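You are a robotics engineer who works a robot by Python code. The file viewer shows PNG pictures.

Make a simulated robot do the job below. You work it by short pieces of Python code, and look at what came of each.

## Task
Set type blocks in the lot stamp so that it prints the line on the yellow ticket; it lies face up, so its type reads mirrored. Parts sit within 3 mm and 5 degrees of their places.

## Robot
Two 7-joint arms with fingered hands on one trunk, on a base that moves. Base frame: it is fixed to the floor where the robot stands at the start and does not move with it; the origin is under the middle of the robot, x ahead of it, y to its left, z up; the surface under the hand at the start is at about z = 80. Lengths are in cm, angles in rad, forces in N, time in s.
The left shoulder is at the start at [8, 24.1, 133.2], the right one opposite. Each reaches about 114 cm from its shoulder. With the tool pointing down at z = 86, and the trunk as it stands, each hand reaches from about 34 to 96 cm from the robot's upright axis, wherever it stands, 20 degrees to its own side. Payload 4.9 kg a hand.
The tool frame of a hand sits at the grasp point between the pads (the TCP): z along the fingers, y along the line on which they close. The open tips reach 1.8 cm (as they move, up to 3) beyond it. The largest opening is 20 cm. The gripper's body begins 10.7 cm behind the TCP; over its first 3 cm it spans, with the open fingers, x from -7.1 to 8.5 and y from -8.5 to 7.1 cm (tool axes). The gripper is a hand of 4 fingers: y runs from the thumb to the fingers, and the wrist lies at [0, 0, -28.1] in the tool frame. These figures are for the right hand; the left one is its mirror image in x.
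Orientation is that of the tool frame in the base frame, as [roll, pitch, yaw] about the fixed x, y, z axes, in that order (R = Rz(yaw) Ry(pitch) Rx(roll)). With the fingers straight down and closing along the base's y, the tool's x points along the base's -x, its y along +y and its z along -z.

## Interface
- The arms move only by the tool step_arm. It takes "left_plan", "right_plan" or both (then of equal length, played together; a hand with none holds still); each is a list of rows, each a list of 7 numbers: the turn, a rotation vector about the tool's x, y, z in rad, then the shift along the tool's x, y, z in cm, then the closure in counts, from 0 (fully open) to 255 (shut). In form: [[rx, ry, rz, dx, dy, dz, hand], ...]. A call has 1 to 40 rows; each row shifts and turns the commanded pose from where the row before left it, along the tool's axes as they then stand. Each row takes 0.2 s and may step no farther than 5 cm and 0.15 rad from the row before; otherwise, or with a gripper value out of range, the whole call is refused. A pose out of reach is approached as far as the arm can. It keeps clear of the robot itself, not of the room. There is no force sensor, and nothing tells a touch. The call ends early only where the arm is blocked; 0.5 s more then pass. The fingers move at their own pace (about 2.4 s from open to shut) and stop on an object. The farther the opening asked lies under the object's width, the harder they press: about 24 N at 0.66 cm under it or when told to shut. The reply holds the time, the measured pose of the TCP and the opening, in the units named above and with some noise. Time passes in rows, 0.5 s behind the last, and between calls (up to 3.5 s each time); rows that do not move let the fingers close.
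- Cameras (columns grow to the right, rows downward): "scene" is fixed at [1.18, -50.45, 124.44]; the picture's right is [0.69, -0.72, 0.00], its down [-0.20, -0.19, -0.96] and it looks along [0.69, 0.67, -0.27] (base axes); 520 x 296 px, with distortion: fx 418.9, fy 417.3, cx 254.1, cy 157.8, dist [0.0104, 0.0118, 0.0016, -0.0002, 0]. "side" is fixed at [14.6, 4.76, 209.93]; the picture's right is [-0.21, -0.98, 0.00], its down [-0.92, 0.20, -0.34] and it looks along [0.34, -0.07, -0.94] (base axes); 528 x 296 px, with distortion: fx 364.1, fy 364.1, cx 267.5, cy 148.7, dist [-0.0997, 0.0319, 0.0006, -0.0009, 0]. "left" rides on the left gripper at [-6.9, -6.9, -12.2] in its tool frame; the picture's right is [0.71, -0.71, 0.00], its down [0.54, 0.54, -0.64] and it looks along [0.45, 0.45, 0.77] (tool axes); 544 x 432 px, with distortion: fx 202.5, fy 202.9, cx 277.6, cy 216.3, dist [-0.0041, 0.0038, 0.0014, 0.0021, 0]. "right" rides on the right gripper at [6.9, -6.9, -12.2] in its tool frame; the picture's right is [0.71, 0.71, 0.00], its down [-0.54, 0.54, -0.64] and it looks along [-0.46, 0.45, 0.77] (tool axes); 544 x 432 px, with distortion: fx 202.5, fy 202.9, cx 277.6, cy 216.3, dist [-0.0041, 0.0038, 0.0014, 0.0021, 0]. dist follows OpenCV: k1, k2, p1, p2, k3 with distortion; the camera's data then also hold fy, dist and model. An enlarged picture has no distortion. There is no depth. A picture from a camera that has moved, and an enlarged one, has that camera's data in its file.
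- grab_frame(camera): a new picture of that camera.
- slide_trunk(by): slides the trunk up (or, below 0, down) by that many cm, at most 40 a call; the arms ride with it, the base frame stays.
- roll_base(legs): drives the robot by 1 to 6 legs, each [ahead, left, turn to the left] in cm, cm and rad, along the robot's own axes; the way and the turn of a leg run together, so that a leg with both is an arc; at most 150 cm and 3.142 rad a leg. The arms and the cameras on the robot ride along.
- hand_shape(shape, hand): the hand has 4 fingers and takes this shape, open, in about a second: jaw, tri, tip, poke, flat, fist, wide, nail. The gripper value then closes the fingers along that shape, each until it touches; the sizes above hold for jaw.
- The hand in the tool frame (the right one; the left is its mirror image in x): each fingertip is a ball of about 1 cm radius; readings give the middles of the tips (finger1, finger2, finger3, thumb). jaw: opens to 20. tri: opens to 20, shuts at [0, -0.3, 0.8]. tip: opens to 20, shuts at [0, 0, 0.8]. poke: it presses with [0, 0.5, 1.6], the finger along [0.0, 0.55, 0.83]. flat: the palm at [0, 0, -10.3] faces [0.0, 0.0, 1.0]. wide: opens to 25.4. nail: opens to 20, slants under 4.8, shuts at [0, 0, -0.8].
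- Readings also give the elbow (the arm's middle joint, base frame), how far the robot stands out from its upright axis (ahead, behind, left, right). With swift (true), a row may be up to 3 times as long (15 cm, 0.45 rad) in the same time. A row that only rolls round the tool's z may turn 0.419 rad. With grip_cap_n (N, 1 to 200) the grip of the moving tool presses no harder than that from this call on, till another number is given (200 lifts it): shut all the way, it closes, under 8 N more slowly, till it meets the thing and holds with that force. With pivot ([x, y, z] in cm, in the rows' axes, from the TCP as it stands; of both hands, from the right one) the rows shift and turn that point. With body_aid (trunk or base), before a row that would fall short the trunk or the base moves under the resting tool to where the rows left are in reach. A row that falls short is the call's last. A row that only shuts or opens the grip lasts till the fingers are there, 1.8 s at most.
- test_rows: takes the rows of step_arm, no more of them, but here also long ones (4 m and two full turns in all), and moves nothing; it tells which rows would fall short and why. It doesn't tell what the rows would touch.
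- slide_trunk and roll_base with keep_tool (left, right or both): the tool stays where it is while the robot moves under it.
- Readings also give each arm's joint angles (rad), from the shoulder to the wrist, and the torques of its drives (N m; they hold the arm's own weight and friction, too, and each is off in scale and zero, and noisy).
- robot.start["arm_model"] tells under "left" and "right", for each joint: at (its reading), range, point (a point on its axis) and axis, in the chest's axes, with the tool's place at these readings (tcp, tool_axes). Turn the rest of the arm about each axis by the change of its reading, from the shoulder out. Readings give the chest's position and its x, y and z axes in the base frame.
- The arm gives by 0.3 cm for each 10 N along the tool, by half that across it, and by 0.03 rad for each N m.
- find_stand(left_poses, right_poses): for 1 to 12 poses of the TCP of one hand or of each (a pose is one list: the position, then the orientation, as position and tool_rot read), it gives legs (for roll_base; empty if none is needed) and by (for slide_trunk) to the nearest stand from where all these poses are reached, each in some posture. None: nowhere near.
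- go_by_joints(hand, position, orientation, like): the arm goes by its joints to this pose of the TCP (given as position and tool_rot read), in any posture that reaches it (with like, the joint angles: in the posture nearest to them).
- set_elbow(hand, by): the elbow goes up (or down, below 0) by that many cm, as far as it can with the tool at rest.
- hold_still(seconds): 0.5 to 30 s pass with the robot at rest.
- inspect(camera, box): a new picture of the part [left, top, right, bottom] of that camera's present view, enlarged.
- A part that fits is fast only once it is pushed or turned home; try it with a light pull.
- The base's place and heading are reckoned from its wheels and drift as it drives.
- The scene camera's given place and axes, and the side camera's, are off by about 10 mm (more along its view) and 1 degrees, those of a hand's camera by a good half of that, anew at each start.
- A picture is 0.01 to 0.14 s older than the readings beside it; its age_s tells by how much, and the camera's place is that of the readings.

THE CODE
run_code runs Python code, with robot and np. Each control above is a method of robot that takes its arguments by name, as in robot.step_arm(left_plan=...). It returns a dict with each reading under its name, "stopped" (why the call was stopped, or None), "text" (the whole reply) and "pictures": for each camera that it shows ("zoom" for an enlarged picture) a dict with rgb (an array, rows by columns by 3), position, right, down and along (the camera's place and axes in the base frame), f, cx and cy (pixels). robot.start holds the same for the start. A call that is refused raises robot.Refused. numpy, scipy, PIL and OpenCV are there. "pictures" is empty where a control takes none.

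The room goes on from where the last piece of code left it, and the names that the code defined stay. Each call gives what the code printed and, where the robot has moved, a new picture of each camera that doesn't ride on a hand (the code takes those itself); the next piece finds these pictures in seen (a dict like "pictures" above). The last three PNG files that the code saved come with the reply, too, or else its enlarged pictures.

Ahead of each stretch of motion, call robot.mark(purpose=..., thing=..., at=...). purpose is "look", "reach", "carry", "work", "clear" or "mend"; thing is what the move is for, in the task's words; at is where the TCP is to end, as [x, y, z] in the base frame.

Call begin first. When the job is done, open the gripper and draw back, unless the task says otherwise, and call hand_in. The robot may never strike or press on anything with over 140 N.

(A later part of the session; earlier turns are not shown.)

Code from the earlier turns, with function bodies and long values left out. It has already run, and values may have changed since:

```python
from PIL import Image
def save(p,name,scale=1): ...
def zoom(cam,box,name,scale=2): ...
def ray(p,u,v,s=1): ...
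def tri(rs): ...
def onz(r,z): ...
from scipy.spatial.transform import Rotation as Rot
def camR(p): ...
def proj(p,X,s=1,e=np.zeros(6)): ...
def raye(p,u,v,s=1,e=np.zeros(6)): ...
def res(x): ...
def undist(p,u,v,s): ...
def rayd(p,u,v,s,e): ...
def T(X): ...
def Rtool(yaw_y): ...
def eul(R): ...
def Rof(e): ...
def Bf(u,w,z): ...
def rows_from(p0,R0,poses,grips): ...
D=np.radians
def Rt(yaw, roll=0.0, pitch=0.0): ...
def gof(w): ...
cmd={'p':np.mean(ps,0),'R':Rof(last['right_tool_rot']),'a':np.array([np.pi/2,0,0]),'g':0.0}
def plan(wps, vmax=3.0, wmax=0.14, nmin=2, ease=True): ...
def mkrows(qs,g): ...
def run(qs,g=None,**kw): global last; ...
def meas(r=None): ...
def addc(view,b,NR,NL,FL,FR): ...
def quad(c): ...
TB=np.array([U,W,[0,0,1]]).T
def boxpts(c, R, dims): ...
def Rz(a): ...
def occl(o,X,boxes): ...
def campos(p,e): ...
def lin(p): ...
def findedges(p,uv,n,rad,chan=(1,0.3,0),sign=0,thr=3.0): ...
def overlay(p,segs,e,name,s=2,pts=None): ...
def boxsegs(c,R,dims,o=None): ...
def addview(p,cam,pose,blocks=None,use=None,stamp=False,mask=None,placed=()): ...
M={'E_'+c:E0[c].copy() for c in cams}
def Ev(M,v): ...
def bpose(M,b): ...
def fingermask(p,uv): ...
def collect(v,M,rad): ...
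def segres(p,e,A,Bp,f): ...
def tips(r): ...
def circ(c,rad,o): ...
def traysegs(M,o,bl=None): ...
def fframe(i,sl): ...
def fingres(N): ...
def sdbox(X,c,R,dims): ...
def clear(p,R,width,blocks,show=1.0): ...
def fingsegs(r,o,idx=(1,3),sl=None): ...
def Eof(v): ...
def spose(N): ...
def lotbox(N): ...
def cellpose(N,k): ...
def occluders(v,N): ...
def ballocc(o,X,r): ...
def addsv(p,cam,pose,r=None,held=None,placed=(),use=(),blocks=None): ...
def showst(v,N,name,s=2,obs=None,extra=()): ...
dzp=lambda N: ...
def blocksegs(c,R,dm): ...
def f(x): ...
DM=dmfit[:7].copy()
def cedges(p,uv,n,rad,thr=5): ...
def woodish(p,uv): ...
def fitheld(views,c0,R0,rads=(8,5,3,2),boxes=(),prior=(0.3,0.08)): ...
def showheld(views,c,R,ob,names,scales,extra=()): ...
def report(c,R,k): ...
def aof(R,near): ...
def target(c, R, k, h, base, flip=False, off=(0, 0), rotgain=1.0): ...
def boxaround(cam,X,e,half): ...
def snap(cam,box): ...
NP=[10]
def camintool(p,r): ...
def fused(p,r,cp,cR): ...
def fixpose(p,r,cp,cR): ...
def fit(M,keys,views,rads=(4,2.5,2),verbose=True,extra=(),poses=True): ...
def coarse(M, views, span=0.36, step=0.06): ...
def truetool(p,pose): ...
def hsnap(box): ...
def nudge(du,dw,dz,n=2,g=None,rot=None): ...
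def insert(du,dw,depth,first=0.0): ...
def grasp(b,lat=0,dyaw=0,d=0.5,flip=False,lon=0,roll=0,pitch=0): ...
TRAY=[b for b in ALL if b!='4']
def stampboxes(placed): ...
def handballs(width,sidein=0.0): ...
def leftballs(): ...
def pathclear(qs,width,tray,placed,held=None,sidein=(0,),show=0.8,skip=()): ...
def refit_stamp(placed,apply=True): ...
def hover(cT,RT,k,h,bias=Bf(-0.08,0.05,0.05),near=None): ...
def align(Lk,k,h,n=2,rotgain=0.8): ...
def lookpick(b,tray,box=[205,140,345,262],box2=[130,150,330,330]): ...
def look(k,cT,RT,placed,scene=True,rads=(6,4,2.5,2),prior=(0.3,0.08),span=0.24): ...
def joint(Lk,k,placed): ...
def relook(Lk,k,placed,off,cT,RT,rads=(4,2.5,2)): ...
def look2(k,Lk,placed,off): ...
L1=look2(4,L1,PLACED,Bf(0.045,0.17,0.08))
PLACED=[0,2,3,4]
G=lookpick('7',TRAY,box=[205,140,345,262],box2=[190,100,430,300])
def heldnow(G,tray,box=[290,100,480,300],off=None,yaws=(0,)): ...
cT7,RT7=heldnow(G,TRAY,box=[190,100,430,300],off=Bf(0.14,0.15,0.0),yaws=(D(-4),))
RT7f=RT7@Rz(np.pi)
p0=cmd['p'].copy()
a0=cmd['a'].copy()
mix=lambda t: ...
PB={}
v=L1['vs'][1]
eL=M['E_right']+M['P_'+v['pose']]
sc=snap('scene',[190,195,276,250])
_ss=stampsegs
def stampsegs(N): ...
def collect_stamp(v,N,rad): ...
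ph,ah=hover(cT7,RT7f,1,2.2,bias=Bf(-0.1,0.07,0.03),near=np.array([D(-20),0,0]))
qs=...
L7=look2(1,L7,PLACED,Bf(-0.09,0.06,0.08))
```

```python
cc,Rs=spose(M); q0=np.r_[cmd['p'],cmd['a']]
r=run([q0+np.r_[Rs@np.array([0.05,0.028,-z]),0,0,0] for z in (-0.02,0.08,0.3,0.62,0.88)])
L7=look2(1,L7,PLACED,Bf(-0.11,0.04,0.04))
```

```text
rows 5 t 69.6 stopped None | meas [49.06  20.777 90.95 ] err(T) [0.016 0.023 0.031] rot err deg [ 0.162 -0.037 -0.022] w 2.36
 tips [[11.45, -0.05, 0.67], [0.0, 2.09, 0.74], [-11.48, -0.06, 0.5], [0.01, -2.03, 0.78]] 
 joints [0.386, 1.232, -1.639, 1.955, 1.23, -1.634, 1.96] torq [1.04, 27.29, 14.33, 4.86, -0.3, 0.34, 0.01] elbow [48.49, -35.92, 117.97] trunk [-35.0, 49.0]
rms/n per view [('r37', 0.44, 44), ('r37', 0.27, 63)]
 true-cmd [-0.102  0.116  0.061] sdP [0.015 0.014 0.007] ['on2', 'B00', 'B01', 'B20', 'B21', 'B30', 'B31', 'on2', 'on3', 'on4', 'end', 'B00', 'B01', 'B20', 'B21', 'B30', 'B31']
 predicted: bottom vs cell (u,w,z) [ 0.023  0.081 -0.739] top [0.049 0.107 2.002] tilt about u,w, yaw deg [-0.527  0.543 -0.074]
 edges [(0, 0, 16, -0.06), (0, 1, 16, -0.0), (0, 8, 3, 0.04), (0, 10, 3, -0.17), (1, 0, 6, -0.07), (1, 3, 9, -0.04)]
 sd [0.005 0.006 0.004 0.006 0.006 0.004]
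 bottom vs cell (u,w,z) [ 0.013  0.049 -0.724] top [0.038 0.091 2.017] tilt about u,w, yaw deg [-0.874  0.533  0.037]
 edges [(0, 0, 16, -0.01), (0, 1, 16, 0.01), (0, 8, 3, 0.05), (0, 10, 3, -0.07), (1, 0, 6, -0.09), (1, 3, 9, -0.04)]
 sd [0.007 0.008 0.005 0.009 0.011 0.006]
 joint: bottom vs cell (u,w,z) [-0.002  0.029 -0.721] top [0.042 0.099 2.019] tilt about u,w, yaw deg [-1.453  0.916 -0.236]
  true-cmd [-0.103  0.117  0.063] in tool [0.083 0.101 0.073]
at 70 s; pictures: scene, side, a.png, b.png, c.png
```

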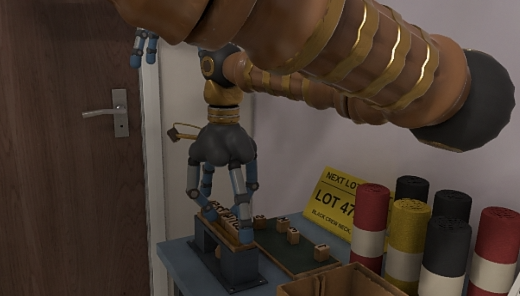

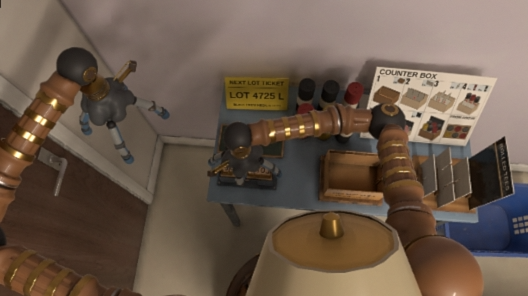

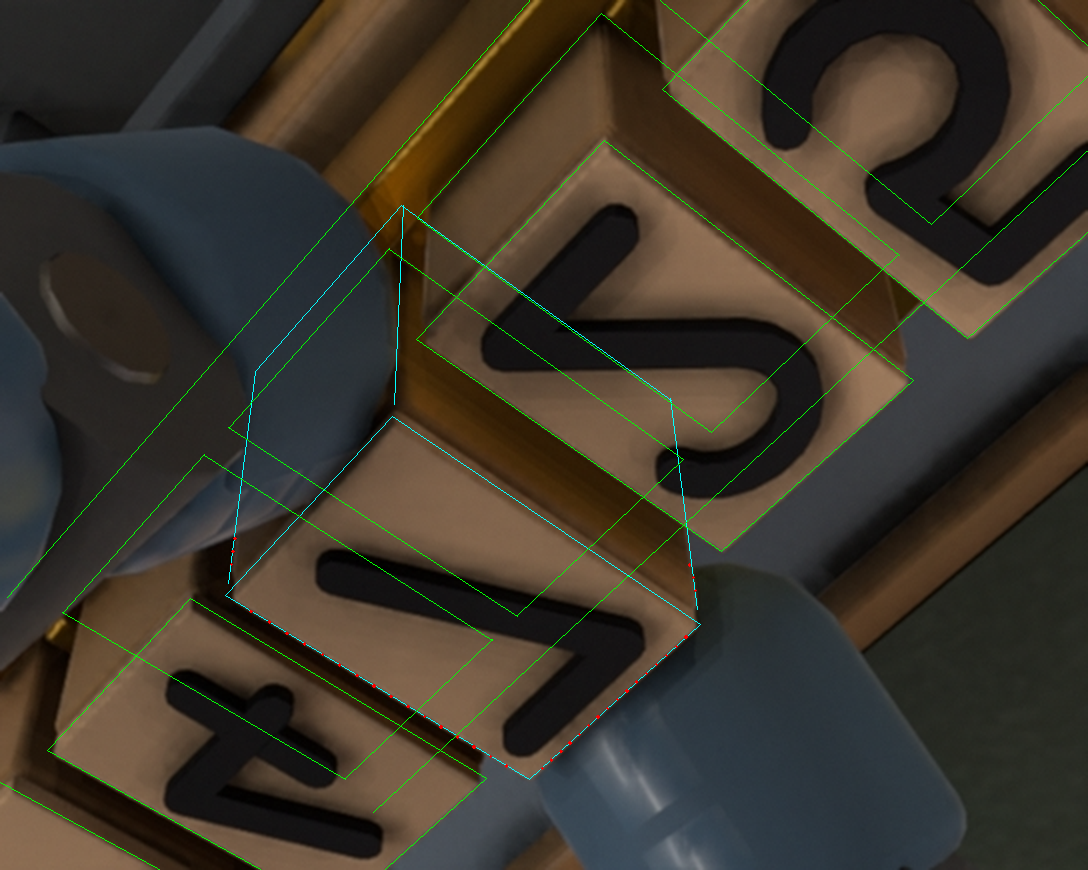

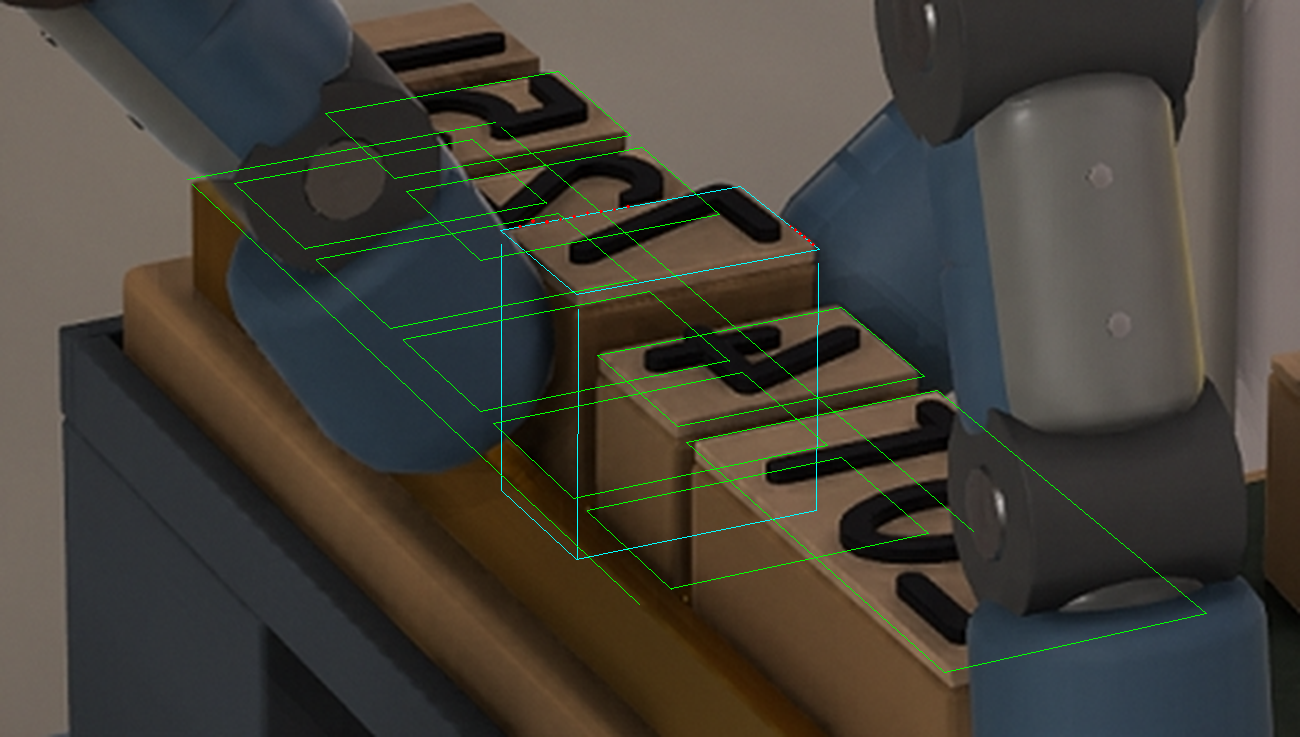

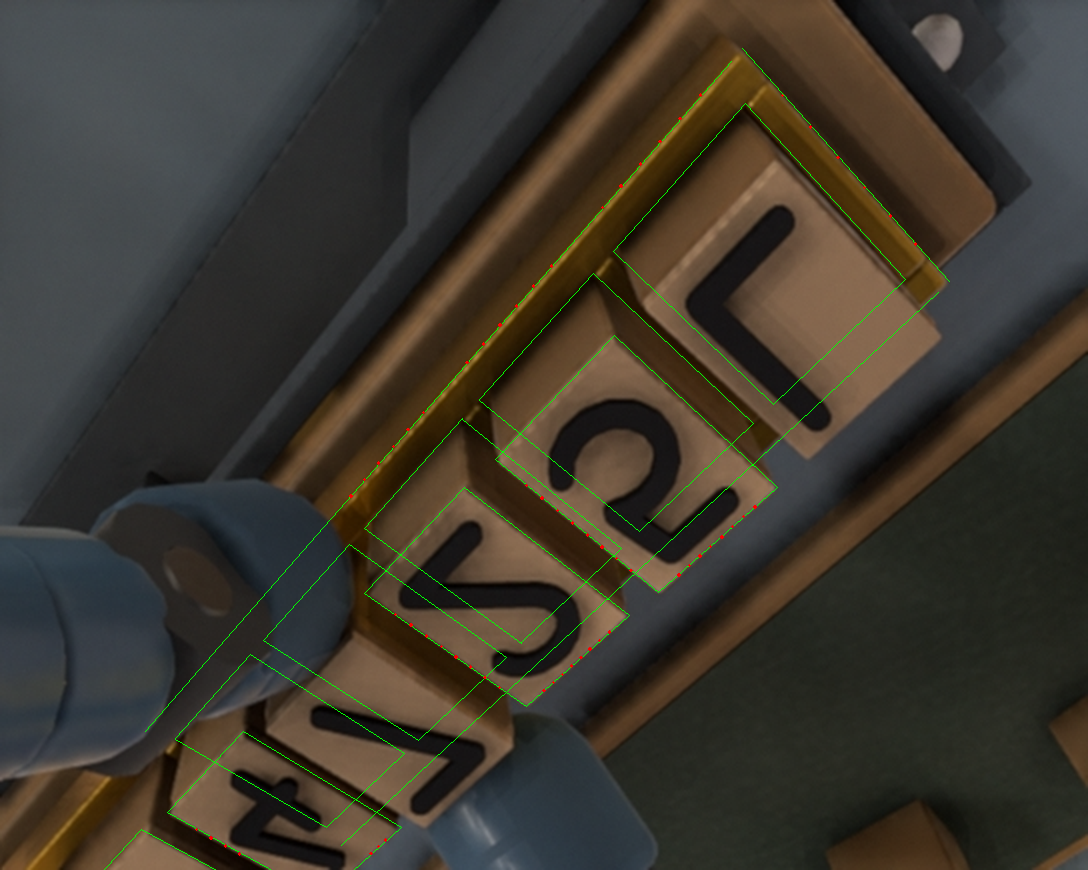

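```python
pend=Bf(52,12,110)
robot.mark(purpose='clear',thing='type block 7',at=pend.tolist())
r=run([np.r_[cmd['p'],cmd['a']]]*2,gof(4.2))
save(snap('scene',[190,195,262,240]),'a.png',2.5); save(snap('right',[225,100,375,250]),'b.png',2)
```

```text
rows 2 t 71.2 stopped None | meas [49.076 20.792 90.93 ] err(T) [0.032 0.038 0.011] rot err deg [ 0.162  0.078 -0.022] w 4.33
 tips [[14.37, -0.04, -1.06], [-0.07, 3.01, 0.77], [-14.65, -0.01, -1.23], [0.02, -3.17, 0.85]] 
 joints [0.387, 1.232, -1.639, 1.955, 1.229, -1.632, 1.96] torq [-0.63, 27.99, 14.14, 4.96, -0.07, 0.13, 0.0] elbow [48.49, -35.92, 117.97] trunk [-35.0, 49.0]
at 71 s; pictures: scene, side, a.png, b.png
```

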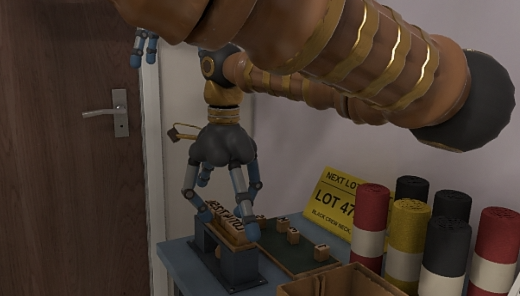

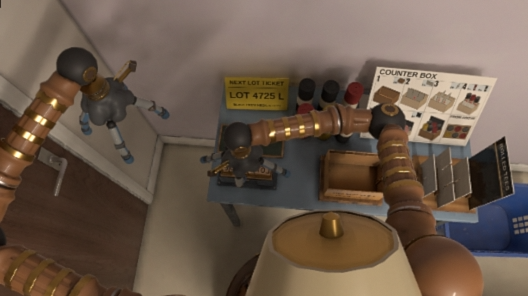

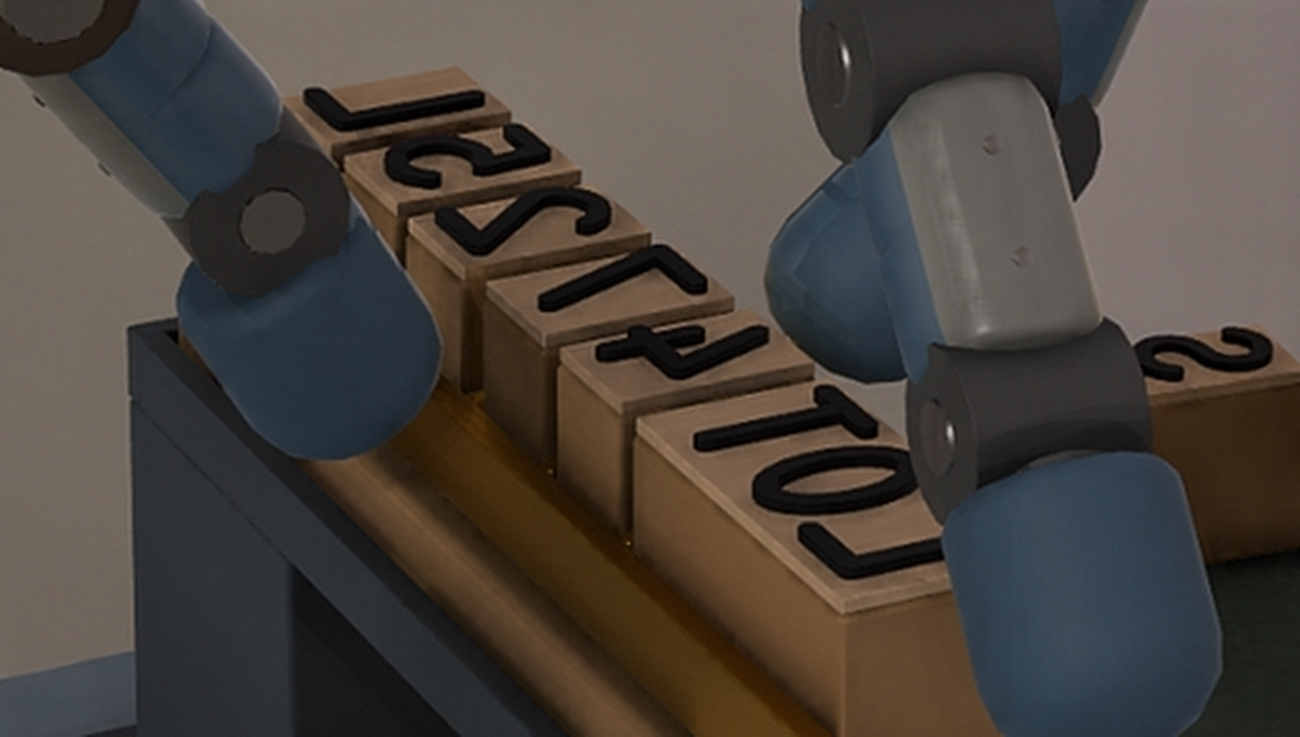

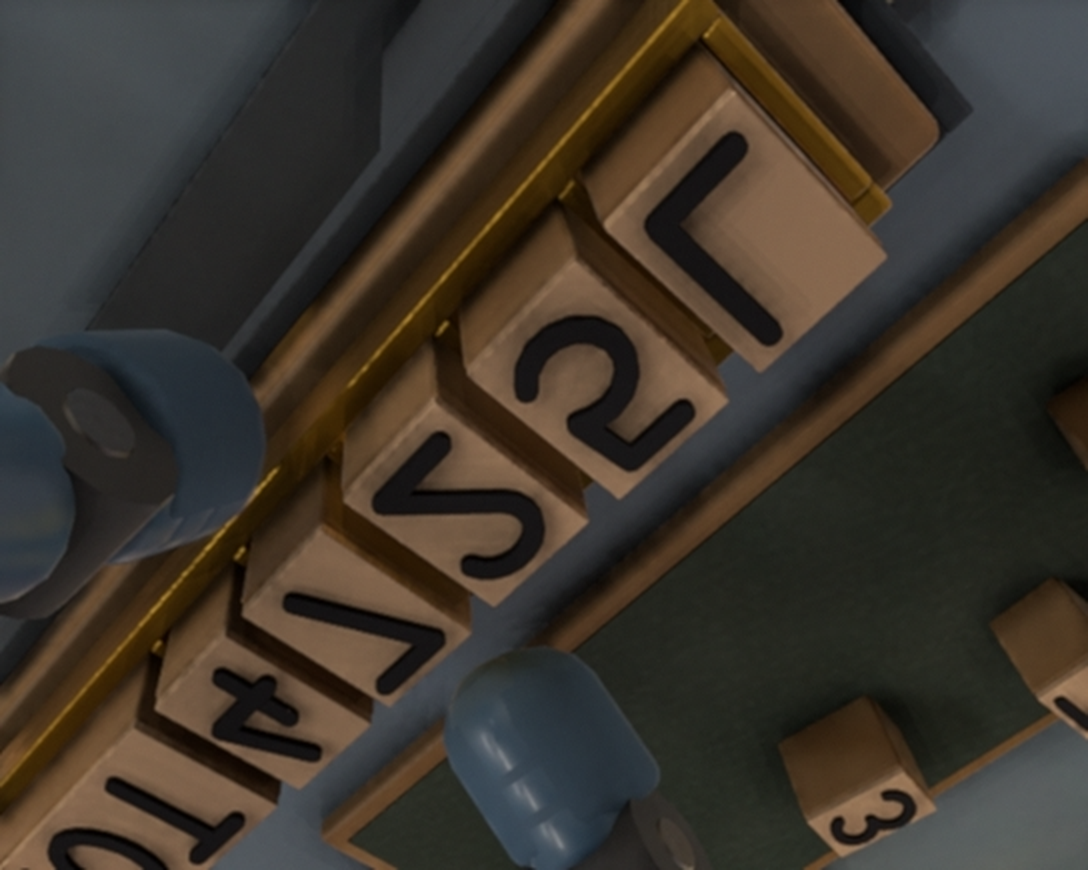

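```python
PLACED=[0,1,2,3,4]
pend=Bf(53,3,112); p0=cmd['p'].copy();a0=cmd['a'].copy()
qs=plan([(p0+[0,0,5],a0),(Bf(50,16,105),a0),(pend,(a0[0],0,0))],vmax=3.2)
pathclear(qs,4.2,TRAY,PLACED,show=0.8); print(robot.test_rows(right_plan=mkrows(qs,0)[0])['text'])
robot.mark(purpose='clear',thing='lot stamp',at=pend.tolist())
r=run(qs,[gof(4.2)]*2+[0]*(len(qs)-2))
zf=snap('side',[211,150,287,192]); im=Image.fromarray(np.asarray(zf['rgb']).astype(np.uint8)); im=im.resize((im.width*2,im.height*2),Image.LANCZOS).transpose(Image.FLIP_LEFT_RIGHT); im.save('a.png')
scf=snap('scene',[186,190,276,250]); save(scf,'b.png',2.5)
save(snap('side',[200,60,400,210]),'c.png',2.5)
for k in range(5):
    cc,Rs=cellpose(M,k); bx=[b for b,kk in zip(occluders(dict(placed=PLACED),M)[1:],PLACED) if kk!=k]+[lotbox(M),(spose(M)[0]+Rs@np.array([0,2,0]),Rs,(3.5,17,1.2))]
    c,R,ob=fitheld([(zf,M['E_side']),(scf,M['E_scene'])],cc+[0,0,1.62],Rs,rads=(3,2),boxes=bx,prior=(0.2,0.03)); report(c,R,k)
```

```text
clear: {}
every row is in reach
right fingertips at the last pose, as now bent (base frame): [[57.0, 0.4, 113.1], [54.2, -13.9, 111.2], [45.9, -26.3, 113.3], [48.6, -11.6, 111.2]]
rows 12 t 74.0 stopped None | meas [ 53.105   3.008 112.02 ] err(T) [0.105 0.008 0.02 ] rot err deg [ 0.263  0.172 -0.079] w 19.97
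 tips [[14.6, -0.01, -1.32], [-0.03, 11.12, 0.76], [-14.65, -0.01, -1.23], [0.0, -11.0, 0.82]] 
 joints [0.798, 1.6, -1.403, 2.241, 1.696, -1.677, 1.843] torq [-0.71, 26.71, 14.47, -0.09, 0.09, -0.14, 0.14] elbow [42.0, -53.27, 135.15] trunk [-35.0, 49.0]
 edges [(0, 0, 16, 0.1), (0, 3, 16, 0.0), (0, 11, 10, 0.01), (1, 0, 11, -0.13), (1, 3, 7, 0.15), (1, 11, 10, -0.01)]
 sd [0.008 0.006 0.011 0.01  0.008 0.006]
 bottom vs cell (u,w,z) [-0.013  0.032 -1.101] top [0.007 0.024 1.64 ] tilt about u,w, yaw deg [0.173 0.421 0.293]
 edges [(0, 0, 16, -0.06), (0, 3, 16, 0.02), (0, 11, 9, 0.09), (1, 0, 6, -0.91), (1, 3, 8, 0.11), (1, 11, 9, 0.19)]
 sd [0.011 0.006 0.012 0.011 0.014 0.007]
 bottom vs cell (u,w,z) [ 0.001  0.112 -1.154] top [ 0.02  -0.032  1.583] tilt about u,w, yaw deg [ 3.025  0.403 -0.176]
 edges [(0, 0, 16, 0.14), (0, 3, 16, -0.02), (0, 11, 9, -0.05), (1, 0, 9, -0.05), (1, 3, 6, 0.11), (1, 11, 9, -0.12)]
 sd [0.01  0.006 0.011 0.011 0.013 0.007]
 bottom vs cell (u,w,z) [-0.071  0.031 -1.135] top [-0.024  0.002  1.606] tilt about u,w, yaw deg [0.611 0.976 0.145]
 edges [(0, 0, 16, -0.03), (0, 3, 16, -0.0), (0, 9, 6, -0.01), (0, 11, 9, -0.0), (1, 0, 5, -1.55), (1, 3, 7, 0.17), (1, 11, 9, 0.07)]
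 sd [0.008 0.006 0.011 0.008 0.01  0.006]
 bottom vs cell (u,w,z) [ 0.02   0.007 -1.133] top [0.011 0.001 1.609] tilt about u,w, yaw deg [ 0.113 -0.199 -0.468]
 edges [(0, 0, 16, -0.06), (0, 3, 16, 0.04), (0, 9, 5, -0.01), (0, 11, 9, 0.14), (1, 0, 8, -0.95), (1, 3, 13, 0.13), (1, 11, 9, 0.23)]
 sd [0.008 0.006 0.011 0.009 0.009 0.006]
 bottom vs cell (u,w,z) [ 0.01  -0.02  -1.144] top [ 0.021 -0.037  1.598] tilt about u,w, yaw deg [0.375 0.226 0.34 ]
at 74 s; pictures: scene, side, a.png, b.png, c.png
```

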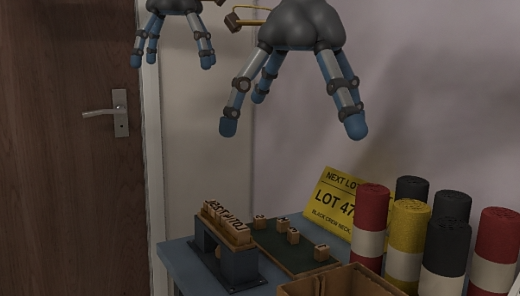

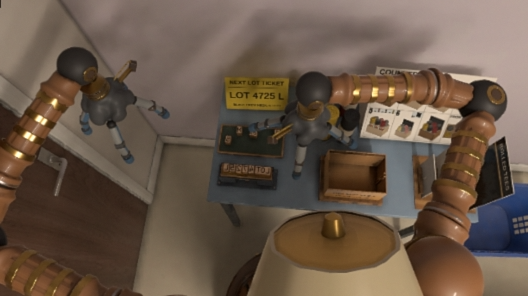

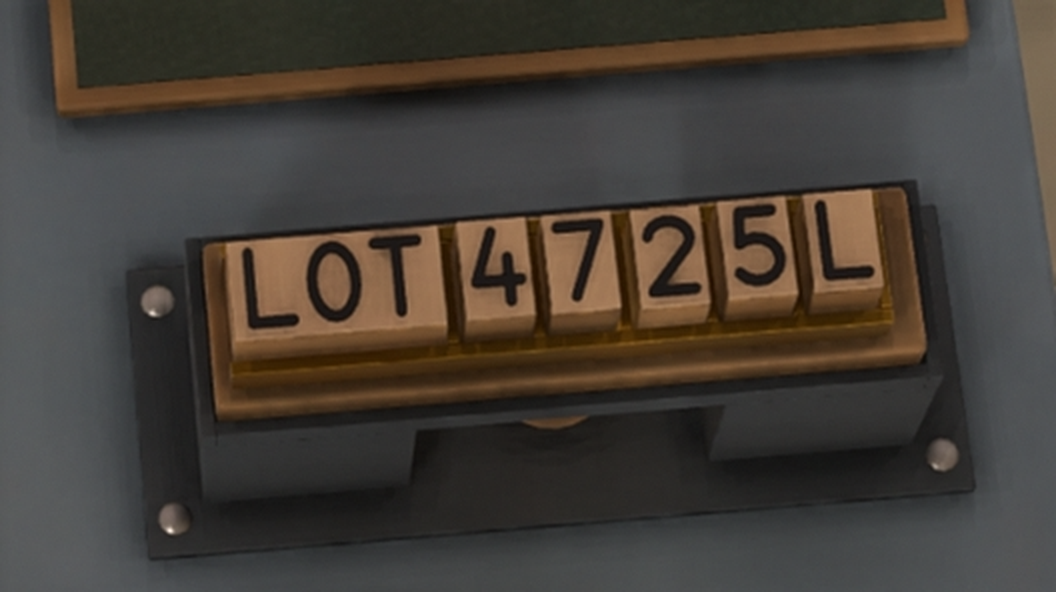

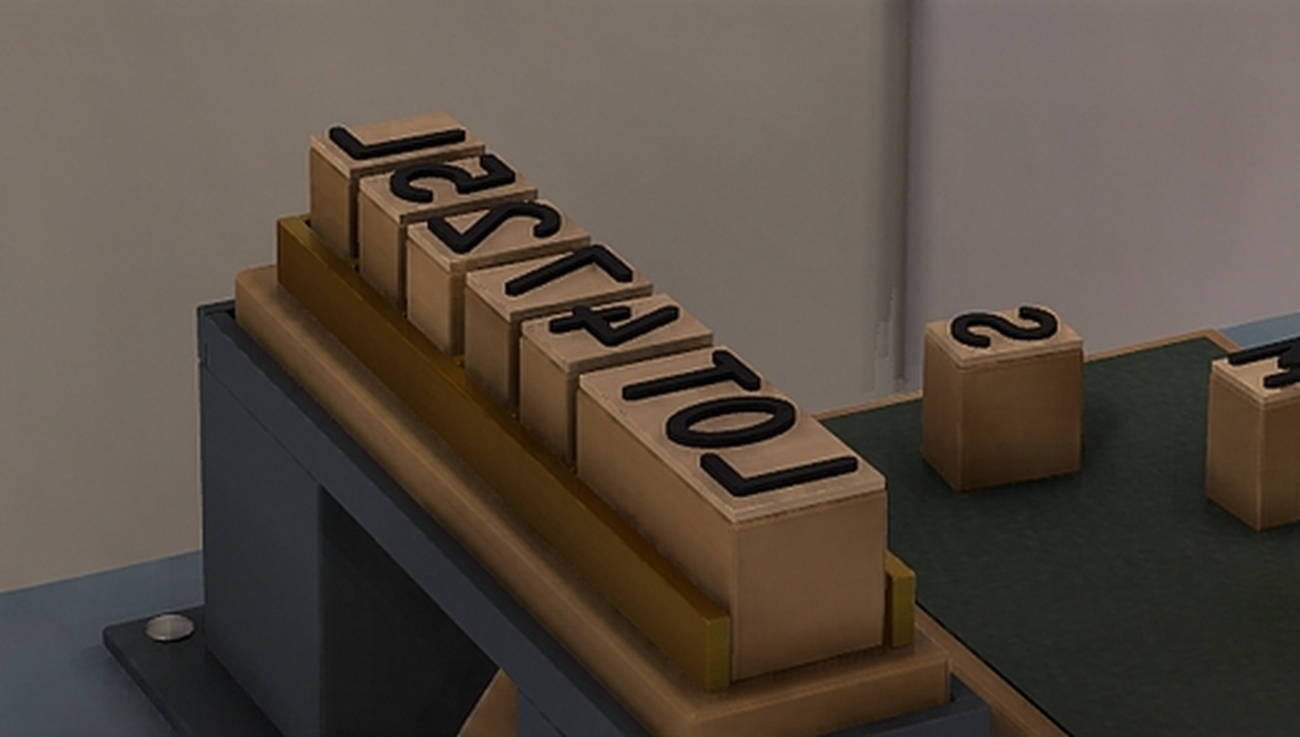

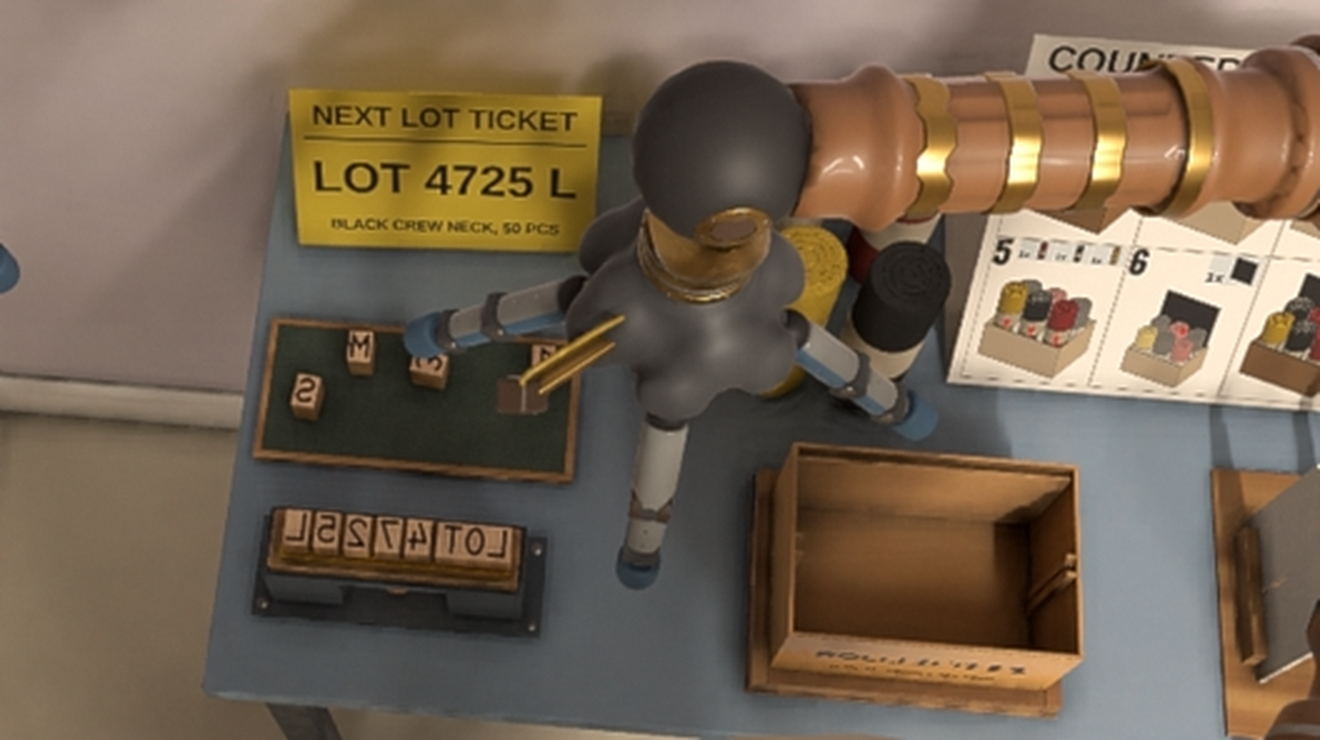

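Request:
hand_in()

```text
Handed in.
```

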